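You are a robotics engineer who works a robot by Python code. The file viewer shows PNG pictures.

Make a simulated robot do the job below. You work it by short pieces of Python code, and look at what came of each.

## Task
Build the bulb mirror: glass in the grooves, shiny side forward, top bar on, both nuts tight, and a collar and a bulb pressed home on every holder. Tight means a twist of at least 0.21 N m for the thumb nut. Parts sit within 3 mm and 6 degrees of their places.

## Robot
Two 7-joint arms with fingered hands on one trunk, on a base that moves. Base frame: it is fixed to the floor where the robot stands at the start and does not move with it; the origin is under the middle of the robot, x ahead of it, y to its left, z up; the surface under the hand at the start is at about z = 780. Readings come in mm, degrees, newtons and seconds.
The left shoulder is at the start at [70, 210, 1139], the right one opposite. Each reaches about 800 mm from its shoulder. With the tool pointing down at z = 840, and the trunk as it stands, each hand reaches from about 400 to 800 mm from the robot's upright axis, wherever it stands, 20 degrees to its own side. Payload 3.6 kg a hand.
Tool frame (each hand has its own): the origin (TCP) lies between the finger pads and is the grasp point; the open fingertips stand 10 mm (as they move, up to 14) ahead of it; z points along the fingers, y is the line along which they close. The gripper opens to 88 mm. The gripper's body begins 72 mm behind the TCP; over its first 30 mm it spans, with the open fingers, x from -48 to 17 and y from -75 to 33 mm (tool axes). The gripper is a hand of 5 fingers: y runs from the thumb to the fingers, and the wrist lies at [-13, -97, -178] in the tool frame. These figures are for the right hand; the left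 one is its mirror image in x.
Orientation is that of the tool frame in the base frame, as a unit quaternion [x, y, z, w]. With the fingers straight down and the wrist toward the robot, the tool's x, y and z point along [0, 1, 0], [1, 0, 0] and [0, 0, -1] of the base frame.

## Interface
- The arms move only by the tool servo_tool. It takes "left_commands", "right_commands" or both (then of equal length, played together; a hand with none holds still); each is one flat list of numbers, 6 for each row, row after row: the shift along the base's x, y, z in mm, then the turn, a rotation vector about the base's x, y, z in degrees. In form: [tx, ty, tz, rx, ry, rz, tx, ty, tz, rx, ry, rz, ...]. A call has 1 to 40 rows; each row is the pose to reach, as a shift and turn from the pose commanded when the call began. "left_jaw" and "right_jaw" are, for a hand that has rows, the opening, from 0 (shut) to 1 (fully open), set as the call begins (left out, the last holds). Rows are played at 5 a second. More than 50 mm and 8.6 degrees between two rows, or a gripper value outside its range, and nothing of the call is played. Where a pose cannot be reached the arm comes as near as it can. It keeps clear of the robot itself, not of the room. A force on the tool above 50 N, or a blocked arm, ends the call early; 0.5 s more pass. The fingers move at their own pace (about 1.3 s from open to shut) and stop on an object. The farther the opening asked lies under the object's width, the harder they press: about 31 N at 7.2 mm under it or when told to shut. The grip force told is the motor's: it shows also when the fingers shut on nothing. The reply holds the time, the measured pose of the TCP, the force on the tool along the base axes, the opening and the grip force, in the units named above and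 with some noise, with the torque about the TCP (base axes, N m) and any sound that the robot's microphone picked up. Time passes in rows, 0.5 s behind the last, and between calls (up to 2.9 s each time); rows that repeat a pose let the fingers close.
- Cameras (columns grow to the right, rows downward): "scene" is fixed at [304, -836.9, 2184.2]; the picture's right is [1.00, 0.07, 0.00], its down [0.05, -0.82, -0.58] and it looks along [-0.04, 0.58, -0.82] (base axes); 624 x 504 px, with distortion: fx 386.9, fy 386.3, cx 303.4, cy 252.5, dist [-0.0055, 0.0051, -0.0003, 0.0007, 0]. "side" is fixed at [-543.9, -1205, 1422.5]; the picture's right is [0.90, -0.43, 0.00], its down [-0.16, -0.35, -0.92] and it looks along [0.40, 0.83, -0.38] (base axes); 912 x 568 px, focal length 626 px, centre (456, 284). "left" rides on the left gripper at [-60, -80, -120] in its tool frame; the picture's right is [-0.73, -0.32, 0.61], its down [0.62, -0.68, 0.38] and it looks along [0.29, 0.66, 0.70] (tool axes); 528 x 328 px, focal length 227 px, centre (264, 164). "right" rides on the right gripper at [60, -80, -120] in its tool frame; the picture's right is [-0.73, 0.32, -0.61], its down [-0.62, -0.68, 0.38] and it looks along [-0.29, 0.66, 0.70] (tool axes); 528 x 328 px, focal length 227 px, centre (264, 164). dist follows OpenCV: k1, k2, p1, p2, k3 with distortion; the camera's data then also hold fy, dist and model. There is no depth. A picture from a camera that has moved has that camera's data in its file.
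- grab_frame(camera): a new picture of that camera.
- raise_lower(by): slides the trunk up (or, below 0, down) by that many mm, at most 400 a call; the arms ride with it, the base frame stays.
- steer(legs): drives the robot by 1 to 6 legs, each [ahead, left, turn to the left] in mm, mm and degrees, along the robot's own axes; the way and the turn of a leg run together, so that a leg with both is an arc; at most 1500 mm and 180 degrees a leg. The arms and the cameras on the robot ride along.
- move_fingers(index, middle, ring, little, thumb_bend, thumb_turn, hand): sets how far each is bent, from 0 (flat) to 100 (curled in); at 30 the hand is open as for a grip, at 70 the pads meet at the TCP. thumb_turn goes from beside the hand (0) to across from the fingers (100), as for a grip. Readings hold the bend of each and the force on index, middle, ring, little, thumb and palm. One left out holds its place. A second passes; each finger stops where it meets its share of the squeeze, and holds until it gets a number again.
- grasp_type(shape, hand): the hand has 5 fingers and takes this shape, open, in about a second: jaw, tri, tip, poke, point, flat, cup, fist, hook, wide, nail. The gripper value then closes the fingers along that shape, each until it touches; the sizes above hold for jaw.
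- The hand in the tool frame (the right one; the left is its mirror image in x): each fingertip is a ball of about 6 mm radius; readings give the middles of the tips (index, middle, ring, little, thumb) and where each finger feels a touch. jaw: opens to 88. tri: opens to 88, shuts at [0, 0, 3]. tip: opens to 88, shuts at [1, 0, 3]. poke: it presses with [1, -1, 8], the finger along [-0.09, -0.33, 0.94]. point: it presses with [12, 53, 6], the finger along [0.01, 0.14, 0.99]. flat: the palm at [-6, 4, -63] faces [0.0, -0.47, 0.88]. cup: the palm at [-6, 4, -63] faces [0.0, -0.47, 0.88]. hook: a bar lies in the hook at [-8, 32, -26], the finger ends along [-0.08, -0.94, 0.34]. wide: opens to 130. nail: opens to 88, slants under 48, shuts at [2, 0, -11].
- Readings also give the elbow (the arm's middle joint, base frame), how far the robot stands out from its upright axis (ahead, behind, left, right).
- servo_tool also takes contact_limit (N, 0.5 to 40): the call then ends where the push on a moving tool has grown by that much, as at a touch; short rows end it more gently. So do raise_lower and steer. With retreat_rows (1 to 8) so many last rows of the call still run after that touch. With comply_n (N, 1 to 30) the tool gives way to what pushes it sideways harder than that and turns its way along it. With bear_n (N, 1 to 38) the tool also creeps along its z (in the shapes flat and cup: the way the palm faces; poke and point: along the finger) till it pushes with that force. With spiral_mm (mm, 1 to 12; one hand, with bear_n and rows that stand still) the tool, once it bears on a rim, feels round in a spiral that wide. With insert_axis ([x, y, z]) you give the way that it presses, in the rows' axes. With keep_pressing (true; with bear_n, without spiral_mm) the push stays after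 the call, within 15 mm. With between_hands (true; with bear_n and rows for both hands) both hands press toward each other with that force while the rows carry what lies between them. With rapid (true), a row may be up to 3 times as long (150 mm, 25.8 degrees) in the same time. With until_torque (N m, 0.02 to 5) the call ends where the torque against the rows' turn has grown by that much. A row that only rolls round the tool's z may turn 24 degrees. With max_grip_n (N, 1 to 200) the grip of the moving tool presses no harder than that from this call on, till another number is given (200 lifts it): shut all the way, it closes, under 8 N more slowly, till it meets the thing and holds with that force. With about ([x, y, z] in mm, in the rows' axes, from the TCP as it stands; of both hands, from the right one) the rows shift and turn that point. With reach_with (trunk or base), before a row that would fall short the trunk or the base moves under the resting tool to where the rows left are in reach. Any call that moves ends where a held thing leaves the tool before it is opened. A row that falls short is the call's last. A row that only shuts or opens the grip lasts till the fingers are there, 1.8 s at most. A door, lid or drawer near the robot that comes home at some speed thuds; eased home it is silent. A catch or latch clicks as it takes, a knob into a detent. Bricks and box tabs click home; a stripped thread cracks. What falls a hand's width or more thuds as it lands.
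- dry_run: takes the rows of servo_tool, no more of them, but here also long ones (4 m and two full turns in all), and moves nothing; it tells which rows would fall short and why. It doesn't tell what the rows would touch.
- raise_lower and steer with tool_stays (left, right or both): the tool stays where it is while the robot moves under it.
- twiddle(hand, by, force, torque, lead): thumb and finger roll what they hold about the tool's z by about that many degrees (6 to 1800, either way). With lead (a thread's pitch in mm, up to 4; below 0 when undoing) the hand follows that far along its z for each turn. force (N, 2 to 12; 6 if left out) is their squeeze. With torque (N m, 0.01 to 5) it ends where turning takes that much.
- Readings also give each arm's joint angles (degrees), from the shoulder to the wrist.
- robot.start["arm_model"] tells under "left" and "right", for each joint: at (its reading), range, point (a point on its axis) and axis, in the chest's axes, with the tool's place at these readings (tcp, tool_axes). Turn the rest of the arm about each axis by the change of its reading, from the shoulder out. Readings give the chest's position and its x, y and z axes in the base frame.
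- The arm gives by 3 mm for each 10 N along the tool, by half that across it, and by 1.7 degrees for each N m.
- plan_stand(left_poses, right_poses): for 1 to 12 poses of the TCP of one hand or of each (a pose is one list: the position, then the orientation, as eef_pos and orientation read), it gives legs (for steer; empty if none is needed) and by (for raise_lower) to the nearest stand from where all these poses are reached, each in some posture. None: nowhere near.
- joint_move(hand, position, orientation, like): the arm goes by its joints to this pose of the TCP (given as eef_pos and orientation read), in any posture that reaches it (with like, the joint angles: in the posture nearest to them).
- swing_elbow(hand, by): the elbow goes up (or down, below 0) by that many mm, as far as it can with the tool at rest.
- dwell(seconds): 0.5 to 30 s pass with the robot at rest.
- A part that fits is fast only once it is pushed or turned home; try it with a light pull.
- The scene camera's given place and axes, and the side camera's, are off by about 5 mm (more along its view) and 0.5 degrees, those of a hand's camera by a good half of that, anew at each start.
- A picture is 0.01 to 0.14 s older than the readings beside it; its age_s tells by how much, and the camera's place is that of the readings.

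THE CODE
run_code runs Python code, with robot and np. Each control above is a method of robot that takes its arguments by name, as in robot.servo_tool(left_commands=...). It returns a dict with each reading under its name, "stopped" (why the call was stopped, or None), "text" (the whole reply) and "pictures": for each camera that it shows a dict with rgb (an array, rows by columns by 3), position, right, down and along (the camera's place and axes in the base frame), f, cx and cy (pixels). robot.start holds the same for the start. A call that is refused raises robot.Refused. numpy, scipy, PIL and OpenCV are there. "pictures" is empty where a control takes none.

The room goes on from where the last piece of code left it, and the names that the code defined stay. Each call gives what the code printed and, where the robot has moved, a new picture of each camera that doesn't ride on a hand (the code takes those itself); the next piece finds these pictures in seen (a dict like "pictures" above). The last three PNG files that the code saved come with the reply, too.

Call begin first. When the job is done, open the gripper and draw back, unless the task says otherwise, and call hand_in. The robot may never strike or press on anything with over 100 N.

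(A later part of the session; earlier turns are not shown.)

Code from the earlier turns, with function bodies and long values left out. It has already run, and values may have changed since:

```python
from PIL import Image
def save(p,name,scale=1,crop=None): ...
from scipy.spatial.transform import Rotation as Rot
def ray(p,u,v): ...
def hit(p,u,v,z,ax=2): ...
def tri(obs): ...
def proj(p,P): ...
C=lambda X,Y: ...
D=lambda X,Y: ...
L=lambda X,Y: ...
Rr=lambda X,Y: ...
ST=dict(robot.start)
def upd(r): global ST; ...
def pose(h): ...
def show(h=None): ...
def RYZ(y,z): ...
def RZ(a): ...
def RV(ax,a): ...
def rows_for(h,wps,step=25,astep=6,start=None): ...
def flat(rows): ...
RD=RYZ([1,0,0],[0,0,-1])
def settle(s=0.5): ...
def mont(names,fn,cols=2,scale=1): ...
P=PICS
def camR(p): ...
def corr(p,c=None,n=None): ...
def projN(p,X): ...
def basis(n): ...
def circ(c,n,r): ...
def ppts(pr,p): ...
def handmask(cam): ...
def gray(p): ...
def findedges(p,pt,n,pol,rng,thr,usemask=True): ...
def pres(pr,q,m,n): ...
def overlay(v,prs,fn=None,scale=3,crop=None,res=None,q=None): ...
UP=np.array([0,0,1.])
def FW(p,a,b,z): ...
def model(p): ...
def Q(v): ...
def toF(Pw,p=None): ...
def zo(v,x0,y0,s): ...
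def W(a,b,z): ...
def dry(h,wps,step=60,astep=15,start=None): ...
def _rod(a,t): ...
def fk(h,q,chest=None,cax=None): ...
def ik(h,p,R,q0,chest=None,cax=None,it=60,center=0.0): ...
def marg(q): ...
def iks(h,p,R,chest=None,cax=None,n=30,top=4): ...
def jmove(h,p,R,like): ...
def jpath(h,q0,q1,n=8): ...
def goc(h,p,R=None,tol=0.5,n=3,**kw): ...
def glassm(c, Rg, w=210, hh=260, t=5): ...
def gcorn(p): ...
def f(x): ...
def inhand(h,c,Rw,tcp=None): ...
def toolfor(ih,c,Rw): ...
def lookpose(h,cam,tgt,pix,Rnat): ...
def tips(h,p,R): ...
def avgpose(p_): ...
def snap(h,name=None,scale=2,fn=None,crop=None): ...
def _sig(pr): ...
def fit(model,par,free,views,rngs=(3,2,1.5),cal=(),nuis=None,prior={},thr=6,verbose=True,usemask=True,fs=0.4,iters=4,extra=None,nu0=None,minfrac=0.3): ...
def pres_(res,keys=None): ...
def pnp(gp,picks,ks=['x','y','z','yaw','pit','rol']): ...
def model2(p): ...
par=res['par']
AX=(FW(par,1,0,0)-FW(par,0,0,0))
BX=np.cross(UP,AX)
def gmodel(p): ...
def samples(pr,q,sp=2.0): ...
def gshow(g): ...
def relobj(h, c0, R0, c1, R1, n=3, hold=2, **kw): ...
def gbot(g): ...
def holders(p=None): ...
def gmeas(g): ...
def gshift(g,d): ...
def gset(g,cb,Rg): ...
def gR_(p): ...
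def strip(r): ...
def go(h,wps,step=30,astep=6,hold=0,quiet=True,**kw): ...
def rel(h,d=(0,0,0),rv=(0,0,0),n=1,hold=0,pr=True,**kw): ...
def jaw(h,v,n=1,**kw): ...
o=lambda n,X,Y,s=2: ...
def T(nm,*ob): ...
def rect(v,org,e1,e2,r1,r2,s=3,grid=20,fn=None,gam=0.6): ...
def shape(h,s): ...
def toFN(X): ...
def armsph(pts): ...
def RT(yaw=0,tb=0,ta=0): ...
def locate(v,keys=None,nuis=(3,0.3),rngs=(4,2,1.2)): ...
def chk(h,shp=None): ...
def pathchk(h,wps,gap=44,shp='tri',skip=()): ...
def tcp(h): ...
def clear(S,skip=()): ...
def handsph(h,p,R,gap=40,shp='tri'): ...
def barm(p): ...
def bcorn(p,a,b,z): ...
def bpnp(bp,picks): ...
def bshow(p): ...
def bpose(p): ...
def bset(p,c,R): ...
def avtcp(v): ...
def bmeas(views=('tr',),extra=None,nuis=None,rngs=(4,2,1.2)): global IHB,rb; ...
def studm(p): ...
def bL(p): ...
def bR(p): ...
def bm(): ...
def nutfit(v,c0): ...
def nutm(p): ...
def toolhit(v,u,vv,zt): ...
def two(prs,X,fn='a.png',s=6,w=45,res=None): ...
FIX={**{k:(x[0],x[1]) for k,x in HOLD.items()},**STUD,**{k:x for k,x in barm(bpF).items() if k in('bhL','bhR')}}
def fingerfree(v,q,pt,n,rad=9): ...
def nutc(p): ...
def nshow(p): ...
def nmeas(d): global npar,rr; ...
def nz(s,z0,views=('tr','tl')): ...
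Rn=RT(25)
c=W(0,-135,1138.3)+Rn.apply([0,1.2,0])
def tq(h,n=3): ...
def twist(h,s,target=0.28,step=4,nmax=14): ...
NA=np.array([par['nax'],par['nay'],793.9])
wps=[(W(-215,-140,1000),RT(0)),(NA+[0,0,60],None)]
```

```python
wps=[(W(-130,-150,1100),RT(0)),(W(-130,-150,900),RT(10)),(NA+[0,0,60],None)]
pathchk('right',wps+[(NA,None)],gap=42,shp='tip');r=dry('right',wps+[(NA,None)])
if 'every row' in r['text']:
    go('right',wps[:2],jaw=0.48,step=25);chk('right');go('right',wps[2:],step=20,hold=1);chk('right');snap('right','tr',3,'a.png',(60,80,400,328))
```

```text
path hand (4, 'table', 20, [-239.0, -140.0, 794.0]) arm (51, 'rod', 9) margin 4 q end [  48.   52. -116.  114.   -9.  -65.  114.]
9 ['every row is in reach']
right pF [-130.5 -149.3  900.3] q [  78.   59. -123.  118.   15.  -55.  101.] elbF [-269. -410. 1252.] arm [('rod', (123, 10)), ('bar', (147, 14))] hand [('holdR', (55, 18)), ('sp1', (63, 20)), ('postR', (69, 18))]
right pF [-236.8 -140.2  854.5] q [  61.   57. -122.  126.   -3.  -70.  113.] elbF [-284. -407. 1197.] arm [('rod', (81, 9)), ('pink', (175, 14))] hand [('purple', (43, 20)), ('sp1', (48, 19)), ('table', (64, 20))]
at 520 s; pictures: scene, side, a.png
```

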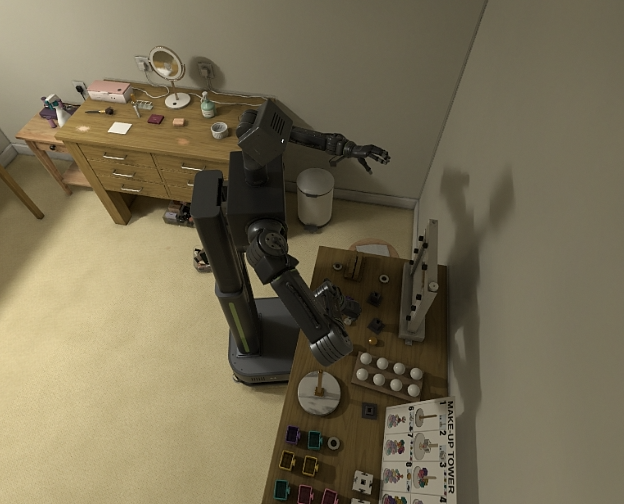

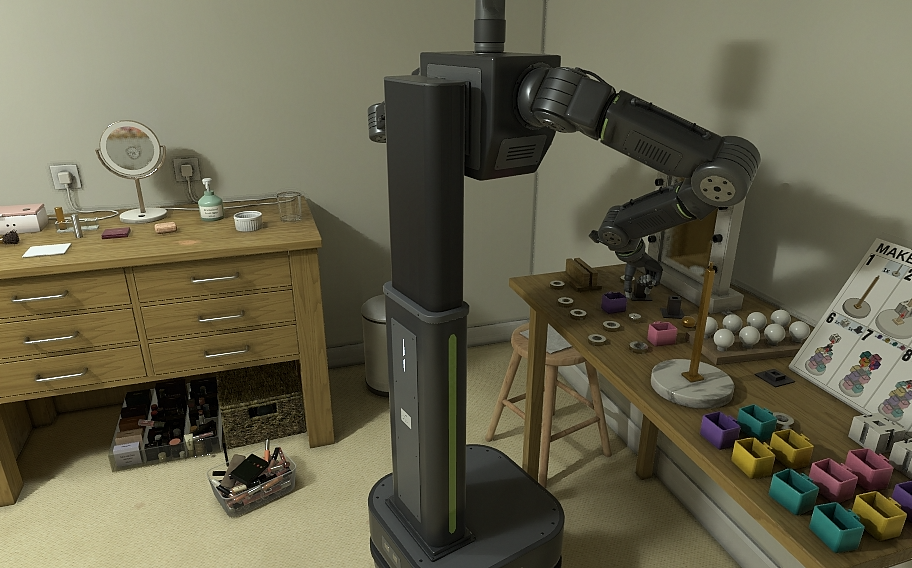

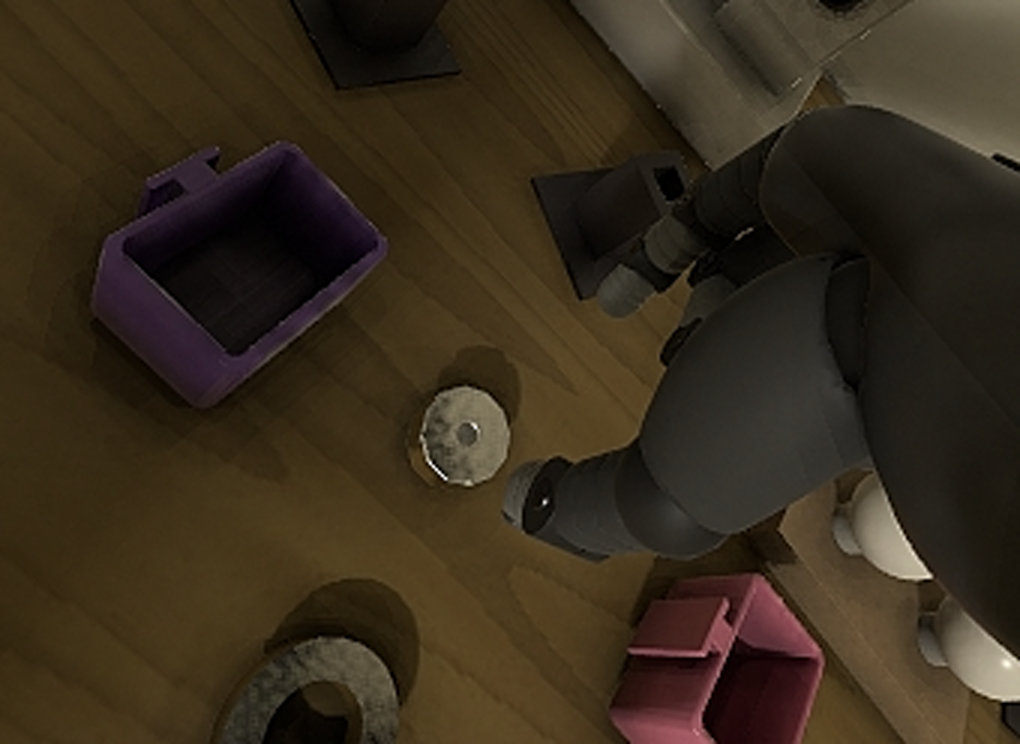

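```python
r=upd(robot.swing_elbow(hand='right',by=30));print(strip(r));chk('right')
go('right',(NA+[0,0,25],RT(10)),step=15,hold=1);snap('right','tr');chk('right')
rr=fit(nutm,dict(x=NA[0],y=NA[1],z=793.8,R=14.1,r=3.2),['x','y'],['tr'],rngs=(3,1.5),verbose=False,usemask=False);c=np.array([rr['par']['x'],rr['par']['y'],792.2]);print(toF(c))
d=c-avtcp('tr')[0];print(d)
rel('right',[d[0],d[1],-8],n=2,pr=False)
r=rel('right',(0,0,d[2]+8),n=6,hold=1,contact_limit=3);chk('right')
jaw('right',0.0,n=3,max_grip_n=8)
rel('right',(0,0,70),n=7,hold=1);snap('right','r36',5,'a.png',(190,140,340,280));
```

```text
[]
right pF [-237.1 -140.2  854.1] q [  73.   50. -138.  126.   -3.  -70.  124.] elbF [-251. -375. 1223.] arm [('rod', (108, 9)), ('pink', (174, 14))] hand [('purple', (43, 20)), ('sp1', (48, 19)), ('table', (64, 20))]
right pF [-238.3 -138.9  818.2] q [  65.   48. -134.  119.   -6.  -69.  125.] elbF [-259. -372. 1192.] arm [('rod', (85, 9)), ('pink', (142, 14))] hand [('table', (28, 20)), ('purple', (32, 20)), ('sp1', (38, 19))]
[-237.8 -140.2  792.2]
[  0.1  -0.9 -26.1]
pF [-239.2 -140.3  791.8] F [0.5, 0.4, 0.2] T [0.02, -0.02, -0.03] gap 42.6 ff [0.0, 0.0, 0.0, 0.0, 0.0, 0.1] |  []
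right pF [-239.2 -140.3  791.8] q [  53.   50. -123.  114.   -9.  -66.  119.] elbF [-284. -384. 1163.] arm [('rod', (58, 9)), ('pink', (118, 14))] hand [('table', (2, 20)), ('purple', (33, 20)), ('sp1', (37, 18))]
jaw 0.0 gap 21.7 grip 3.7 F [0.12, 0.08, -0.03] T [0.0, -0.02, 0.01] tips [[-0.7, 18.6, 4.4], [-7.6, -3.0, -45.4], [-20.8, -6.1, -51.0], [-30.7, -6.4, -56.3], [-0.3, -18.4, 2.8]] ff [3.7, 0.1, 0.0, 0.1, 3.8, 0.1] touch [[1.1, 14.2, 3.0], None, None, None, [1.4, -13.8, 3.7]] None []
pF [-238.5 -141.4  863.4] F [0.5, 1.0, 0.1] T [0.04, 0.0, 0.01] gap 22.5 ff [3.4, 0.1, 0.1, 0.0, 3.3, 0.0] |  []
at 528 s; pictures: scene, side, a.png
```

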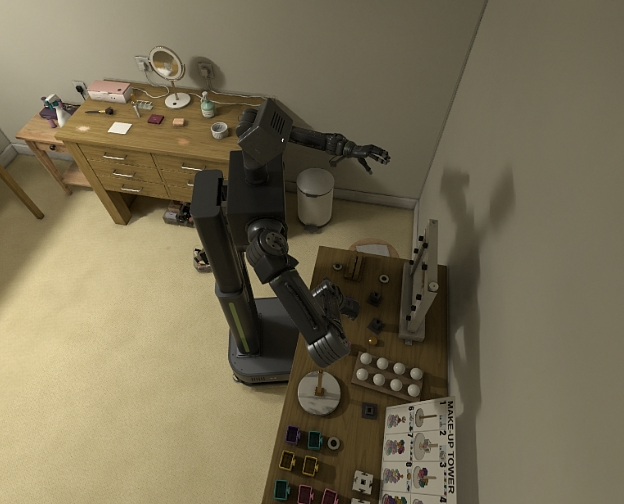

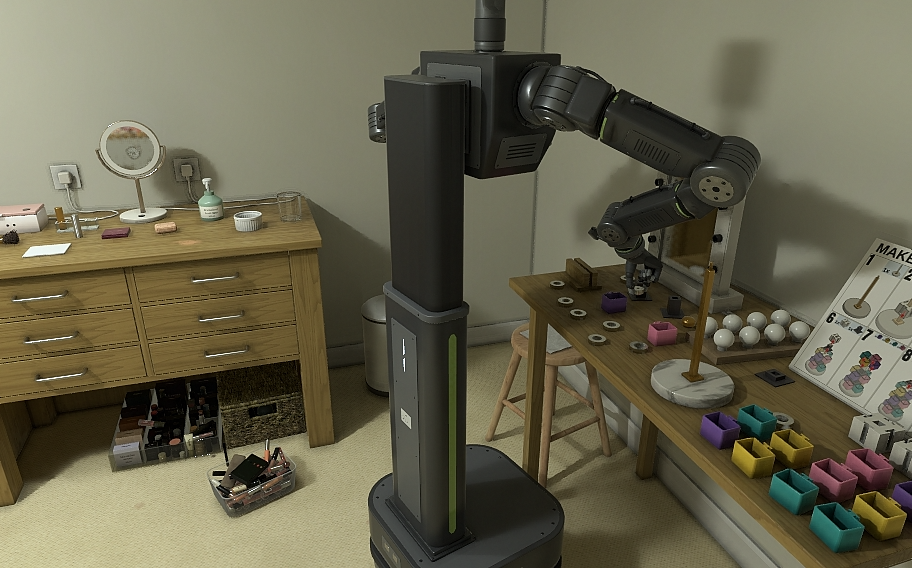

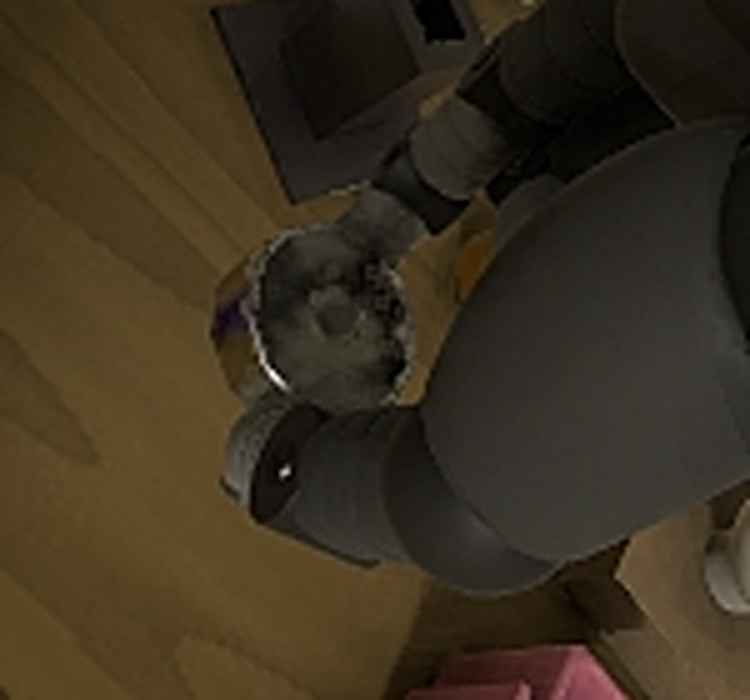

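```python
jaw('right',0.0,n=2,max_grip_n=10)
wps=[(W(-130,-150,900),RT(10)),(W(-115,-140,1100),RT(0)),(W(-100,-60,1195),RT(15)),(W(0,135,1195),RT(20)),(W(0,135,1165),None)]
pathchk('right',wps,gap=28,shp='tip');r=dry('right',wps+[(W(0,135,1138),None),(None,RT(-30))])
p,R=lookpose('left',W(-200,300,1150),W(0,135,1140),(390,130),RV(BX,-35)*RZ(-35)*RD)
pathchk('left',[(p,R)],gap=88,shp='jaw');dry('left',[(p,R)]);print(toF(p))
```

```text
jaw 0.0 gap 24.4 grip 4.6 F [0.24, -0.1, -0.55] T [0.0, 0.01, 0.0] tips [[-1.0, 17.2, 2.4], [-7.5, -3.0, -47.1], [-20.0, -3.5, -53.7], [-31.3, -5.4, -57.0], [1.1, -18.6, 2.4]] ff [4.1, 0.1, 0.1, 0.1, 4.1, 0.0] touch [[1.3, 12.4, 3.0], None, None, None, [0.9, -14.3, 2.7]] None []
path hand (21, 'studL', 20, [0.0, 135.0, 1165.0]) arm (86, 'rod', 9) margin 3 q end [ 110.   11. -115.   73.   82.  -56.   64.]
19 ['every row is in reach']
path hand (124, 'bar', 20, [-46.0, 280.0, 1164.0]) arm (257, 'bar', 14) margin 24 q end [ 48.  49. -53.  91. -16.  14.  73.]
4 ['every row is in reach']
[ -45.8  279.9 1163.8]
at 529 s; pictures: scene, side
```

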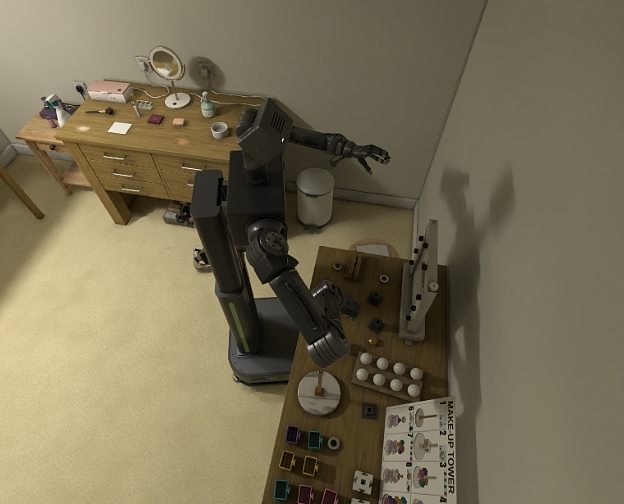

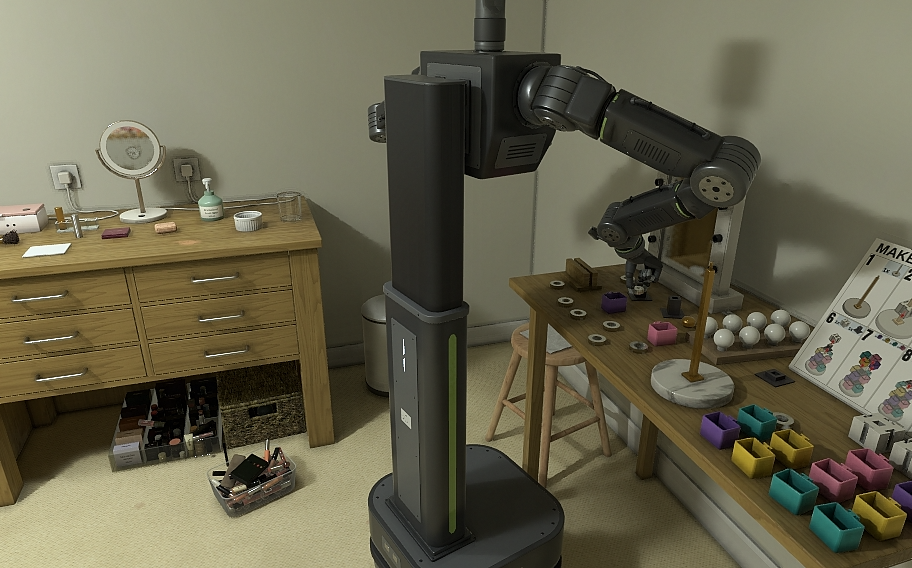

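```python
np.set_printoptions(precision=2)
go('right',wps[:2],step=18);go('right',wps[2:],step=18,astep=4,hold=1);chk('right')
go('left',[(p,R)],step=25);settle();snap('right','tr');print(ST['right_finger forces'])
tp,tR=avtcp('tr');c=tp+tR.apply([0.8,0.5,-2]);npar=dict(x=c[0],y=c[1],z=c[2],rx=0,ry=0,H=10.3,R=13.8)
nb_=nmeas([0,0,0]);two(nutc(npar),W(0,135,1155),res=rr,s=8,w=36)
```

```text
right pF [   0.47  134.66 1167.4 ] q [ 104.   14. -105.   74.   73.  -63.   64.] elbF [-200. -178. 1374.] arm [('studL', (175, 14)), ('bar', (176, 14))] hand [('studL', (21, 20)), ('bar', (31, 20)), ('postL', (77, 20))]
[4.1, 0.0, 0.1, 0.0, 4.0, 0.0]
top [  -0.15  136.35 1168.09] bottom [  -0.11  136.14 1157.8 ] tilt -1.2 -0.1
at 542 s; pictures: scene, side, a.png
```

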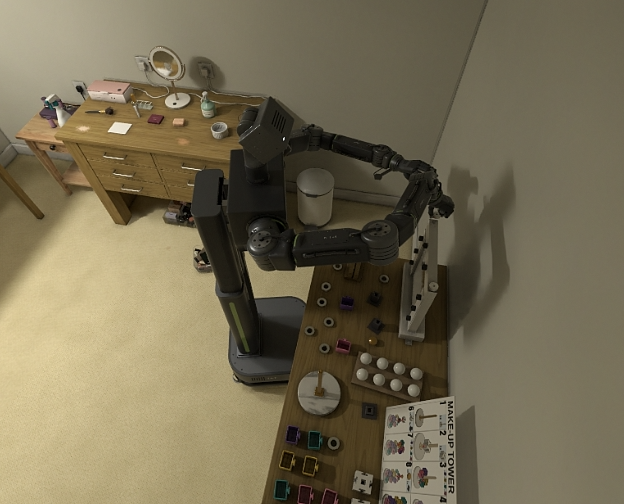

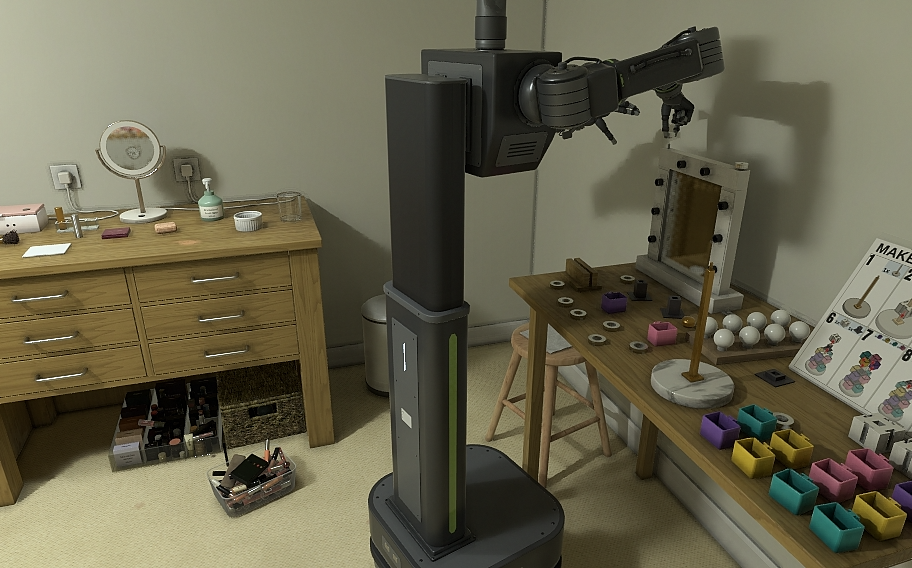

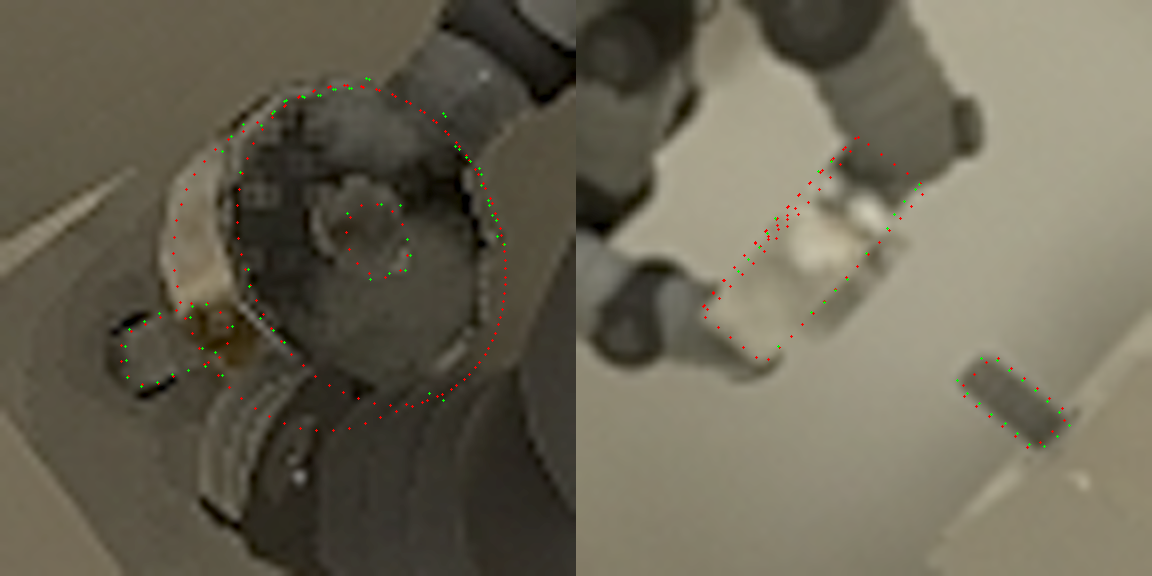

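```python
u=np.clip(projN(Q('tr'),W(0,135,1155))[0].astype(int),36,[492,292]);c=hit(corr(P['tr'],None,rr['nu']['tr']),u[0]-36+355/8,u[1]-36+218/8,1168.1);print(toF(c),toolhit('tr',u[0]-36+355/8,u[1]-36+218/8,-2))
def nutc(p):
    c=np.array([p['x'],p['y'],p['z']]);n=Rot.from_euler('xy',[p['rx'],p['ry']],degrees=True).apply(UP)
    return {**FIX,'n':(('cyl',c,c-n*p['H'],p['R']),0,None,fingerfree),'t':(('circ',c,n,p['R']),0,lambda v,q:v=='tr',fingerfree),'h':(('circ',c,n,3.2),0,lambda v,q:v=='tr'),
      'boss':(('cyl',c-n*10,c-n*13.8,7),-1,lambda v,q:v=='tl')}
npar=dict(x=c[0],y=c[1],z=c[2],rx=0,ry=0,H=10.2,R=13.7)
rr=fit(nutc,npar,['x','y','z','rx','ry'],['tr','tl'],rngs=(1.2,1.2),nuis=(0.6,0.06),usemask=False,thr=4,prior={'rx':(0,2),'ry':(0,2)},minfrac=0.2,verbose=False);npar=rr['par'];nshow(npar)
two(nutc(npar),W(0,135,1155),res=rr,s=8,w=36)
```

```text
[  -0.78  139.09 1168.1 ] [ 5.13  0.11 -2.  ]
top [  -0.51  138.64 1167.71] bottom [  -0.42  138.5  1157.51] tilt -0.8 -0.4
at 542 s; pictures: a.png
```

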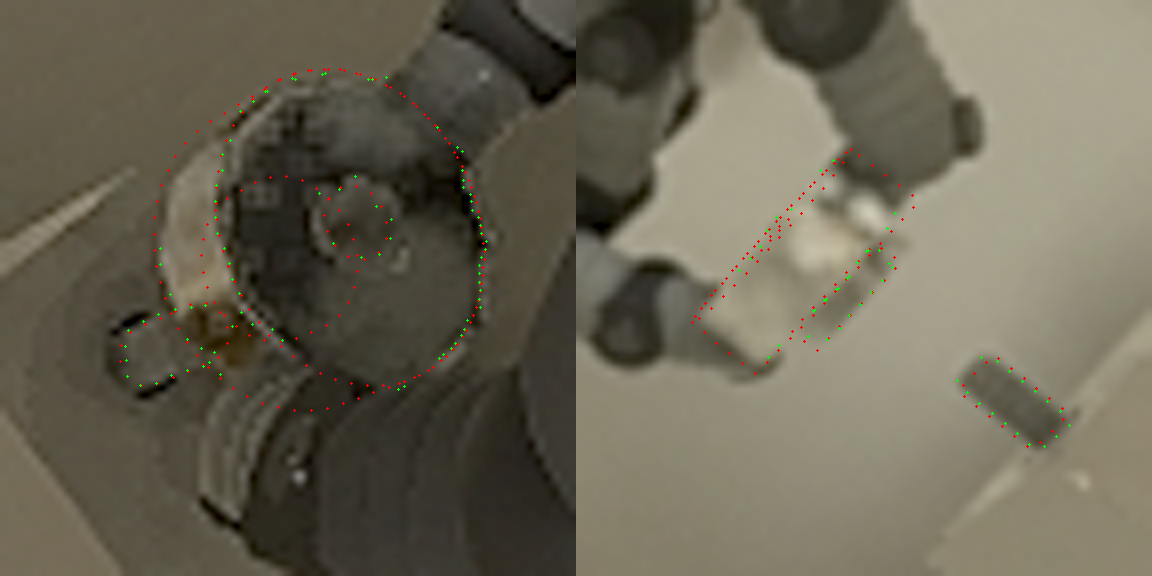

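```python
npar.update(R=13.4)
def nmeas(d,rngs=(1.5,1.2)):
    global npar,rr
    npar=dict(npar,x=npar['x']+d[0],y=npar['y']+d[1],z=npar['z']+d[2])
    snap('left','tl');snap('right','tr')
    rr=fit(nutc,npar,['x','y','z','rx','ry'],['tr','tl'],rngs=rngs,nuis=(0.6,0.06),usemask=False,thr=4,prior={'rx':(0,2),'ry':(0,2)},minfrac=0.2,verbose=False);npar=rr['par'];return nshow(npar)
d=-BX*3.4+AX*0.4+np.array([0,0,-13]);rel('right',d,n=4,hold=1,pr=False);nmeas(d)
two(nutc(npar),W(0,135,1148),res=rr,s=8,w=36)
```

```text
top [   0.51  134.22 1154.07] bottom [   0.68  134.13 1143.88] tilt -0.6 -0.9
at 543 s; pictures: scene, side, a.png
```

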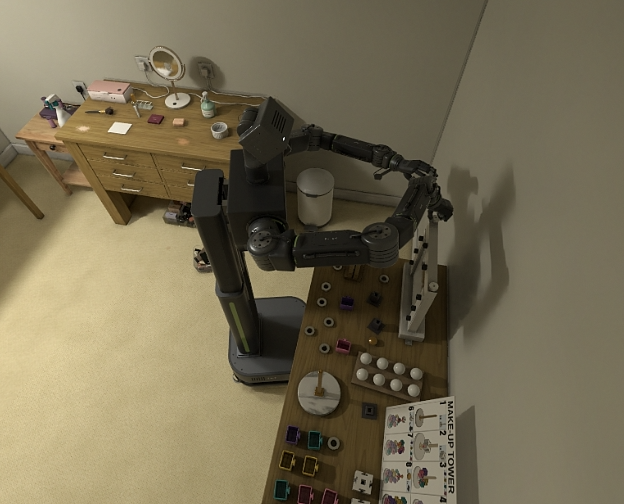

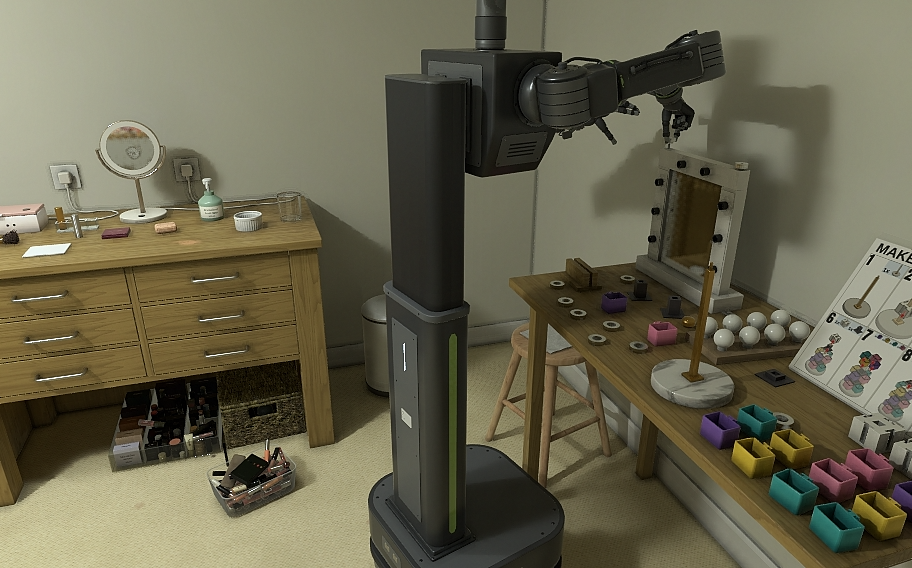

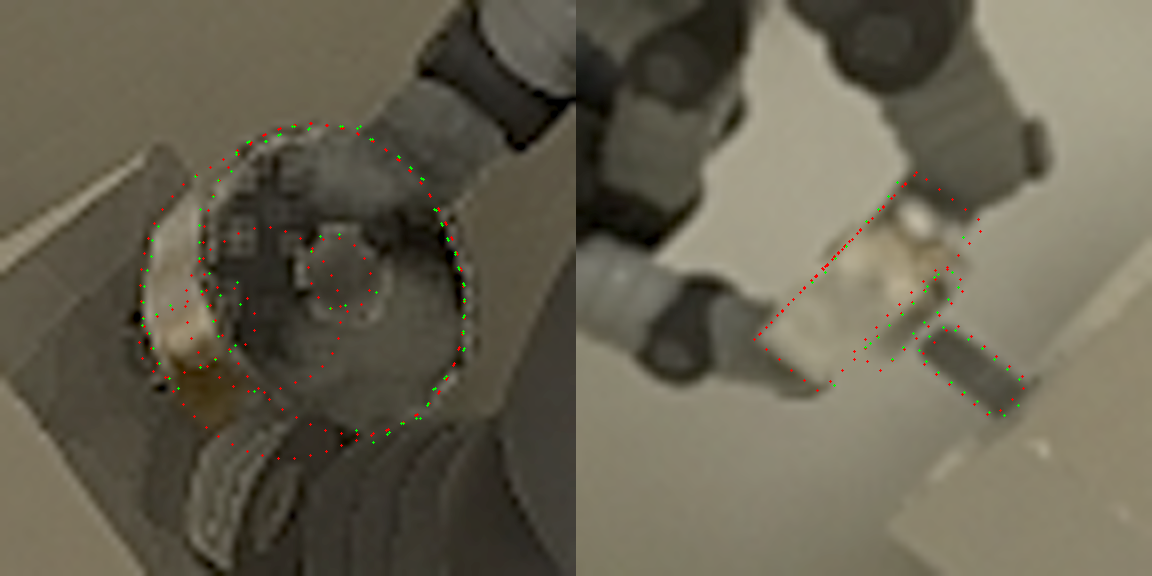

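```python
rel('right',-AX*0.6+BX*0.6,hold=1,pr=False);z0=tcp('right')[2]
r=rel('right',(0,0,-13),n=15,contact_limit=2.0)
r=settle(0.5);print(r['right_mean force'],r['right_ft_torque'],r['right_touch'])
nmeas(-AX*0.6+BX*0.6+[0,0,tcp('right')[2]-z0]);two({},W(0,135,1142),fn='b.png',s=8,w=36)
```

```text
pF [   1.84  131.91 1141.3 ] F [0.6, 0.4, -0.8] T [0.02, 0.02, -0.05] gap 21.2 ff [3.9, 0.0, 0.0, 0.0, 3.6, 0.0] | stopped in row 14 (right hand): the force on the tool changed by as mu []
[0.58, 0.13, -0.55] [0.01, -0.01, 0.02] [[0.5, 12.8, 3.6], None, None, None, [0.2, -12.7, 2.6]]
top [  -0.73  134.89 1143.23] bottom [  -0.64  134.88 1133.03] tilt -0.1 -0.5
at 548 s; pictures: scene, side, b.png
```

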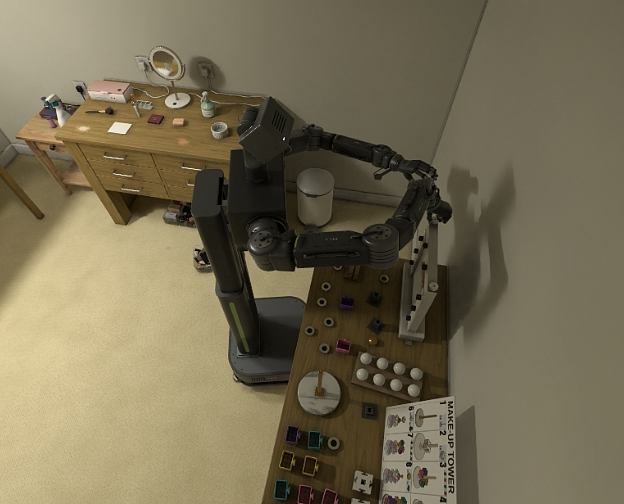

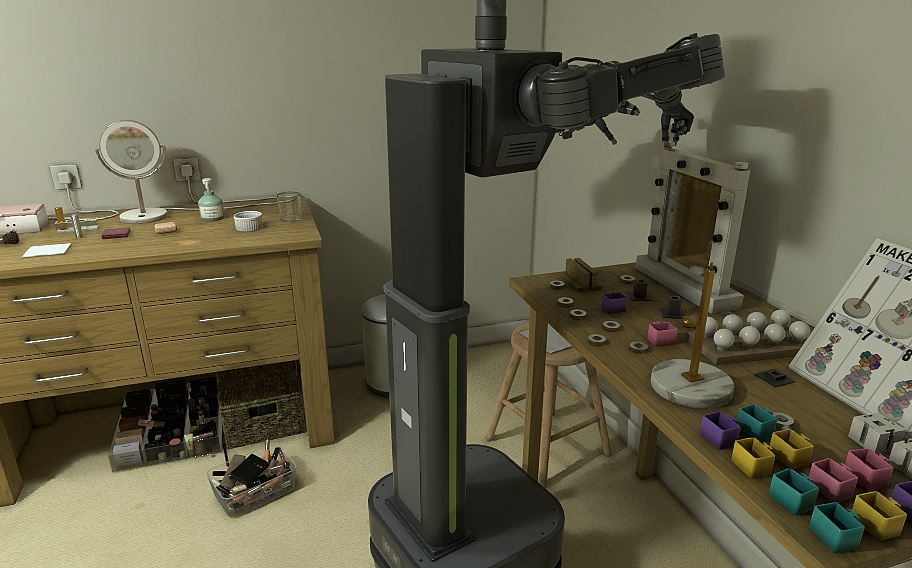

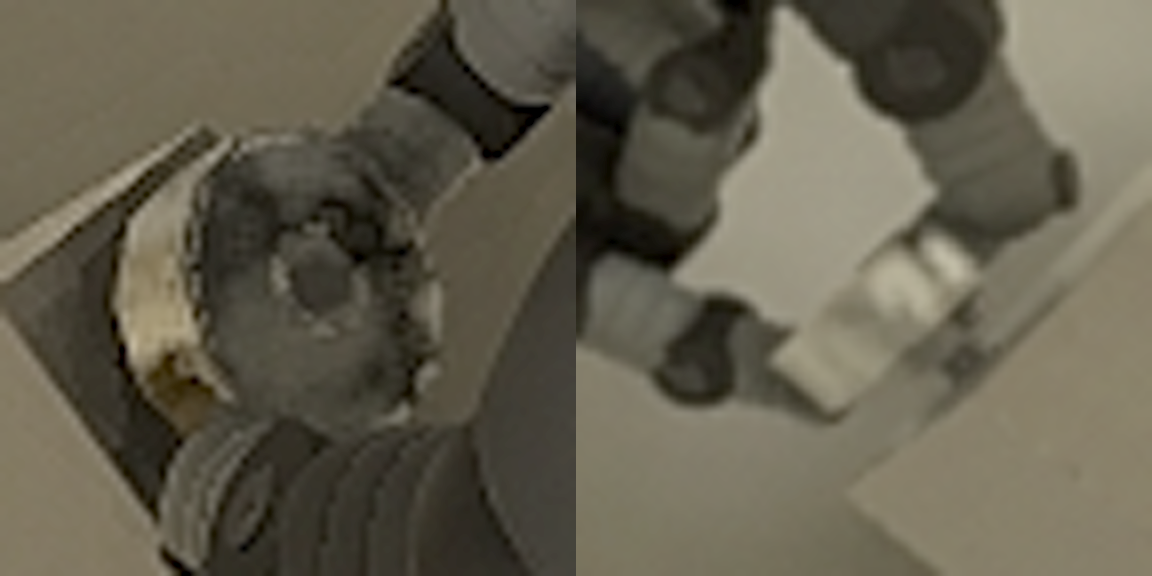

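```python
jaw('right',0.42,n=2)
rel('right',W(0,135,1141.3)-tcp('right'),n=2,hold=1,pr=False)
r=upd(robot.twiddle(hand='right',by=720,force=6,torque=0.12,lead=1.0));print(r['stopped'],strip(r),r['right_finger_gap'],r['right_contact_force'],r['t'])
r_=nz(1,1141.3)
if not r['stopped']:
    r=upd(robot.twiddle(hand='right',by=900,force=7,torque=0.12,lead=0.7));print(r['stopped'],strip(r),r['right_finger_gap'],r['right_contact_force'],r['t'])
    r_=nz(1,1140.2)
two({},W(0,135,1137),fn='b.png',s=8,w=36)
```

```text
jaw 0.42 gap 36.7 grip 0.0 F [0.1, 0.0, 0.01] T [0.04, -0.04, 0.01] tips [[-0.3, 24.8, 4.2], [-7.6, -3.1, -40.3], [-20.8, -6.6, -46.6], [-30.1, -6.0, -52.6], [-0.1, -25.7, 3.2]] ff [0.0, 0.0, 0.0, 0.0, 0.1, 0.0] touch None None []
None ['fingers rolled: 719.0', 'strokes: 18'] 27.0 [-0.2, -0.9, 0.0] 588.9
nut top z 1141.34 tips [[3.7, 22.1, 3.7], [-4.3, -22.8, 3.3]] tcp [  -0.83  135.35 1138.94]
the twist at the wrist rose to the torque asked for ['fingers rolled: 569.0', 'strokes: 17'] 34.3 [0.5, 0.3, 0.6] 655.8
nut top z 1139.29 tips [[-0.1, 23.3, 4.6], [0.4, -23.3, 1.6]] tcp [  -1.16  135.27 1136.96]
at 656 s; pictures: scene, side, b.png
```

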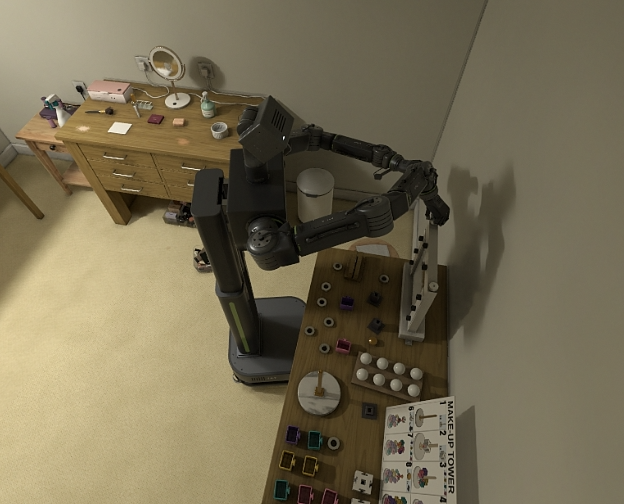

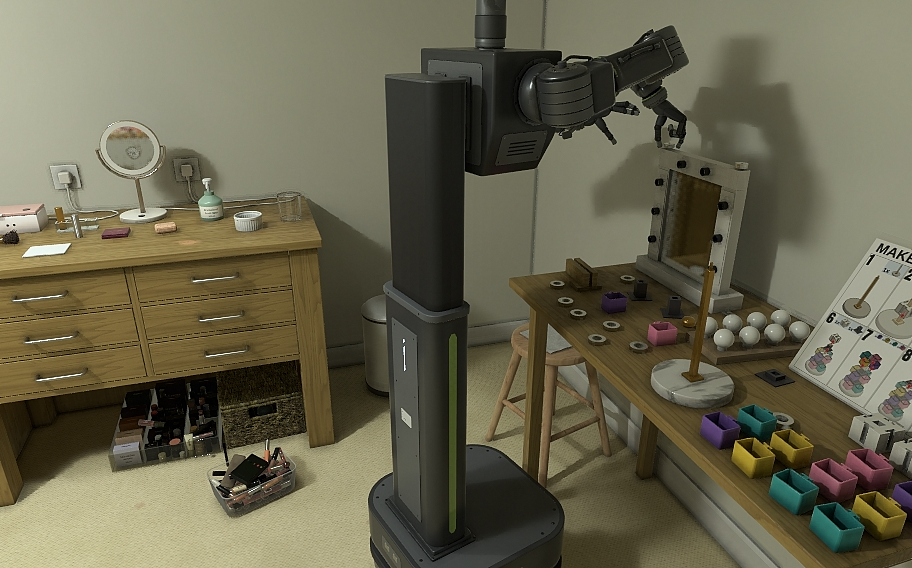

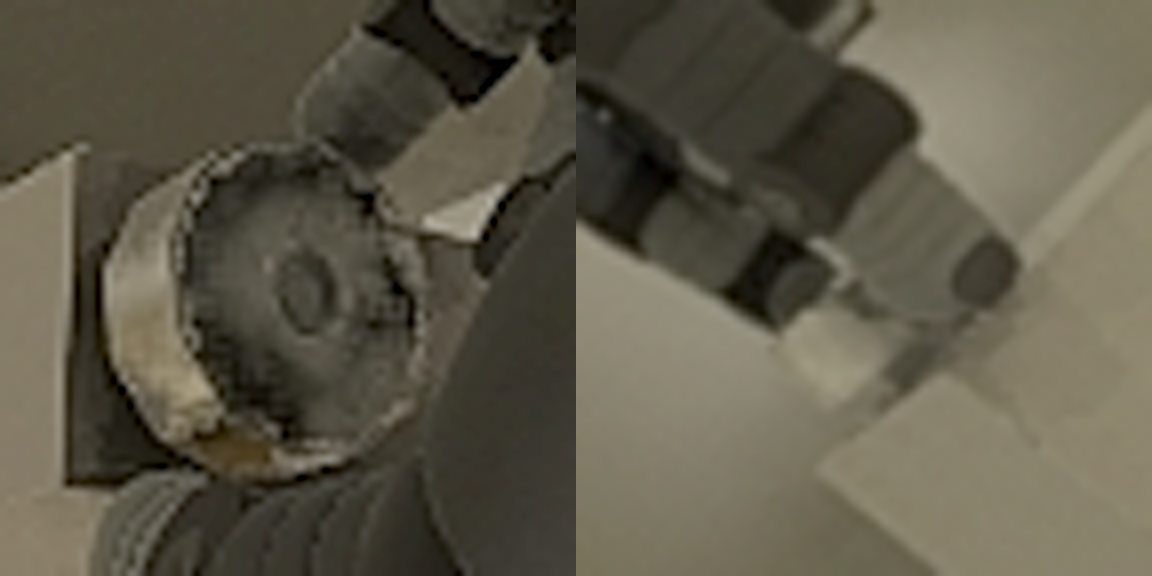

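```python
np.set_printoptions(precision=1)
jaw('right',0.6);rel('right',(0,0,25),n=3,pr=False)
shape('right','tri')
def regrip(s,yaw):
    Rn=RT(yaw);c=W(0,s*135,1138.0)+Rn.apply([0,1.0,0])
    go('right',(c+[0,0,20],Rn),step=10,astep=6,jaw=0.5,hold=1)
    rel('right',c-tcp('right'),n=5,hold=1,contact_limit=3,pr=False);print(toF(tcp('right')))
    jaw('right',0.0,n=4,max_grip_n=20)
regrip(1,45);chk('right')
twist('right',1,nmax=14)
```

```text
jaw 0.6 gap 52.6 grip 0.1 F [-0.19, -0.04, -0.01] T [-0.07, -0.02, 0.01] tips [[-0.2, 31.7, 3.6], [-8.7, -3.7, -39.4], [-20.4, -5.5, -47.8], [-31.0, -6.8, -52.0], [-0.1, -32.7, 1.2]] ff [0.1, 0.0, 0.0, 0.1, 0.0, 0.0] touch None None []
tri 79.2 [[6.4, 49.1, 2.2], [-7.4, 44.2, 4.2], [-20.4, -5.5, -47.8], [-31.0, -6.8, -52.0], [0.1, -48.9, 0.9]] []
[   0.4  135.6 1138.4]
jaw 0.0 gap 18.8 grip 19.4 F [-0.1, 0.35, 0.0] T [0.01, -0.01, -0.03] tips [[8.2, 14.5, 4.4], [-8.1, 14.7, 3.1], [-21.7, -6.1, -51.4], [-29.5, -5.6, -57.0], [1.2, -17.3, 1.4]] ff [10.0, 7.9, 0.0, 0.0, 17.6, 0.0] touch [[6.8, 12.1, 4.0], [-5.8, 12.3, 3.3], None, None, [0.7, -14.4, 2.7]] None []
right pF [   1.1  136.4 1137.8] q [ 101.   18. -107.   73.   86.  -47.   32.] elbF [-194. -198. 1360.] arm [('bar', (144, 14)), ('studL', (151, 14))] hand [('studL', (2, 17)), ('bar', (2, 23)), ('postL', (48, 23))]
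4 Tz 0.025 F [-1.7  1.9 -0. ] tips x [9.1, -8.1] 0.6 ff [10.2, 7.7] 18.2 []
8 Tz 0.101 F [-1.3  2.3  0.4] tips x [8.2, -8.1] -0.6 ff [12.0, 8.3] 18.2 []
12 Tz 0.178 F [-1.4  2.4 -0.2] tips x [8.2, -7.7] -1.0 ff [12.7, 8.3] 18.6 []
16 Tz 0.222 F [-1.3  2.4  0.3] tips x [8.2, -7.3] -0.3 ff [13.9, 7.2] 19.5 []
20 Tz 0.098 F [6.1 8.7 0. ] tips x [6.6, -7.2] 12.9 ff [11.8, 9.3] 13.5 []
24 Tz 0.030 F [12.3 12.9  0.2] tips x [7.7, -7.0] 12.9 ff [14.7, 10.3] 15.6 []
28 Tz 0.063 F [11.7 12.2 -0. ] tips x [7.7, -7.2] 12.7 ff [14.0, 10.0] 14.4 []
32 Tz 0.071 F [11.6 12.6  0.2] tips x [7.7, -7.2] 12.7 ff [14.0, 10.1] 0.0 []
36 Tz 0.107 F [12.5 14.4  0. ] tips x [7.7, -7.2] 12.7 ff [14.3, 10.8] 0.1 []
40 Tz 0.142 F [12.7 14.4  1.3] tips x [7.7, -6.8] 12.0 ff [14.8, 11.1] 0.0 []
44 Tz 0.128 F [19.2 13.6  0.2] tips x [2.8, -5.6] 9.6 ff [28.6, 23.0] 0.1 []
48 Tz 0.175 F [20.7 13.5 -0.2] tips x [2.8, -5.6] 9.6 ff [0.0, 25.9] 0.0 []
52 Tz 0.175 F [22.8 11.9 -0. ] tips x [2.8, -5.6] 9.2 ff [0.0, 26.6] 0.1 []
  !! stopped in row 3 (right hand): the held thing left the tool; the commanded pose is now the measured one []
56 Tz 0.066 F [10.6  4.3 -1.2] tips x [8.4, -8.8] 12.2 ff [0.0, 6.5] 0.1 []
at 694 s; pictures: scene, side, a.png
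```

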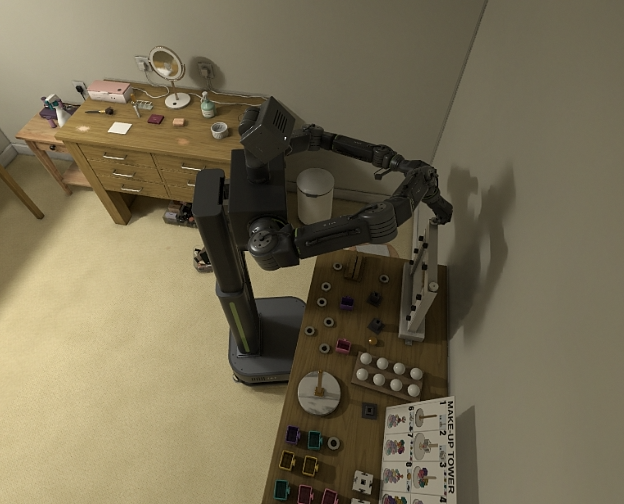

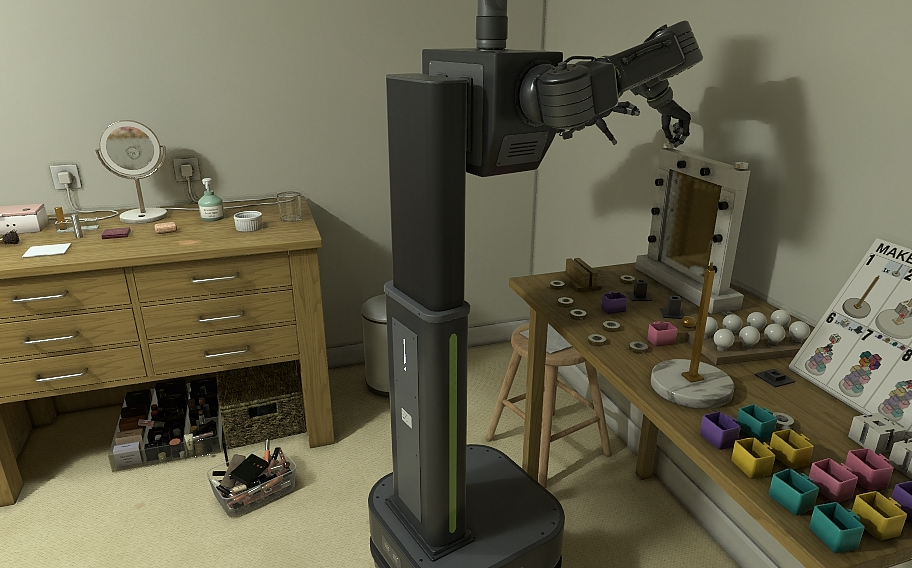

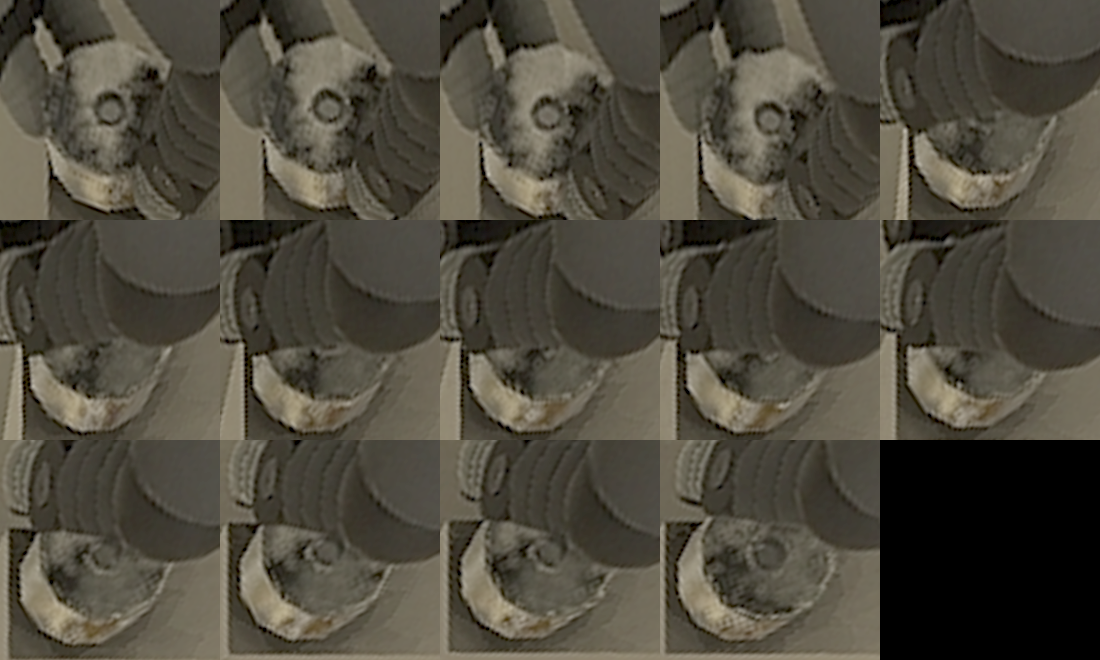

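```python
jaw('right',0.6,n=2);rel('right',(0,0,25),n=3)
def twist(h,s,target=0.28,step=3,nmax=14):
    ims=[];tot=0
    for i in range(nmax):
        r=rel(h,rv=(0,0,-step),n=2,hold=1,pr=False);tot+=step;T_,F=tq(h)
        tz=T_[2]+np.cross(pose(h)[0]-W(0,s*135,1135),F)[2]/1000
        print(tot,'Tz %.3f'%tz,'F',np.round(F,1),'thumb',ST[h+'_fingertips'][4],'ff',ST[h+'_finger forces'][:2],ST[h+'_finger forces'][4],strip(r))
        ims.append(rect(snap(h),W(0,s*135,1140),-BX,-AX,(-22,22),(-22,22),s=5,grid=0))
        if tz>target or strip(r) or np.linalg.norm(F)>8 or abs(ST[h+'_fingertips'][4][0])>5: break
    while len(ims)%5: ims.append(ims[0]*0)
    Image.fromarray(np.vstack([np.hstack(ims[i:i+5]) for i in range(0,len(ims),5)])).save('a.png');return tz
def regrip(s,yaw,z=1136.7,f=22):
    Rn=RT(yaw);c=W(0,s*135,z)+Rn.apply([0,1.0,0])
    go('right',(c+[0,0,20],Rn),step=10,astep=6,jaw=0.5,hold=1)
    rel('right',c-tcp('right'),n=5,hold=1,contact_limit=3,pr=False);print(toF(tcp('right')))
    jaw('right',0.0,n=4,max_grip_n=f)
regrip(1,25)
twist('right',1,nmax=12)
```

```text
jaw 0.6 gap 50.2 grip 0.1 F [23.22, 0.51, 1.74] T [0.06, -0.09, -0.28] tips [[8.4, 32.5, 2.6], [-7.7, 32.6, 3.5], [-20.5, -5.8, -47.3], [-29.5, -7.0, -51.7], [8.3, -6.0, -1.0]] ff [0.0, 0.1, 0.0, 0.0, 29.5, 0.1] touch [None, None, None, None, [4.6, -9.9, 2.7]] None []
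pF [   5.7  137.9 1164.4] F [0.1, 0.1, 0.0] T [0.0, -0.01, 0.05] gap 52.3 ff [0.0, 0.0, 0.0, 0.1, 0.0, 0.0] |  []
[   0.4  133.8 1136.5]
jaw 0.0 gap 19.6 grip 15.6 F [0.21, -0.12, 0.07] T [-0.01, -0.02, -0.05] tips [[8.6, 16.2, 4.1], [-7.1, 14.8, 3.2], [-20.0, -6.3, -50.7], [-29.6, -7.2, -57.1], [0.4, -16.3, 1.6]] ff [8.3, 6.4, 0.1, 0.0, 14.1, 0.0] touch [[6.8, 13.1, 4.1], [-5.7, 10.6, 2.7], None, None, [-0.5, -13.6, 1.5]] None []
3 Tz 0.015 F [ 1.  -0.2  0. ] thumb [-0.1, -17.3, 2.1] ff [8.9, 5.3] 13.9 []
6 Tz 0.074 F [-0.4 -2.5  0.5] thumb [-0.8, -15.6, 1.6] ff [12.1, 8.4] 21.1 []
9 Tz 0.118 F [-1.4 -1.5 -0.2] thumb [-0.8, -15.6, 1.6] ff [12.8, 6.7] 21.8 []
12 Tz 0.188 F [-1.7 -2.  -0.2] thumb [-1.7, -17.0, 2.1] ff [14.6, 6.4] 23.4 []
15 Tz 0.227 F [-2.3 -3.1 -0. ] thumb [-1.1, -16.7, 1.6] ff [15.1, 5.9] 24.6 []
18 Tz 0.248 F [-2.6 -3.4 -0. ] thumb [0.2, -16.7, 2.1] ff [15.4, 5.5] 24.7 []
21 Tz 0.268 F [-2.6 -2.9  0.1] thumb [0.2, -16.7, 2.1] ff [16.9, 5.0] 25.1 []
24 Tz 0.071 F [-3.9 -9.2  0. ] thumb [1.1, -15.9, 2.5] ff [13.8, 5.4] 22.4 []
at 720 s; pictures: scene, side, a.png
```

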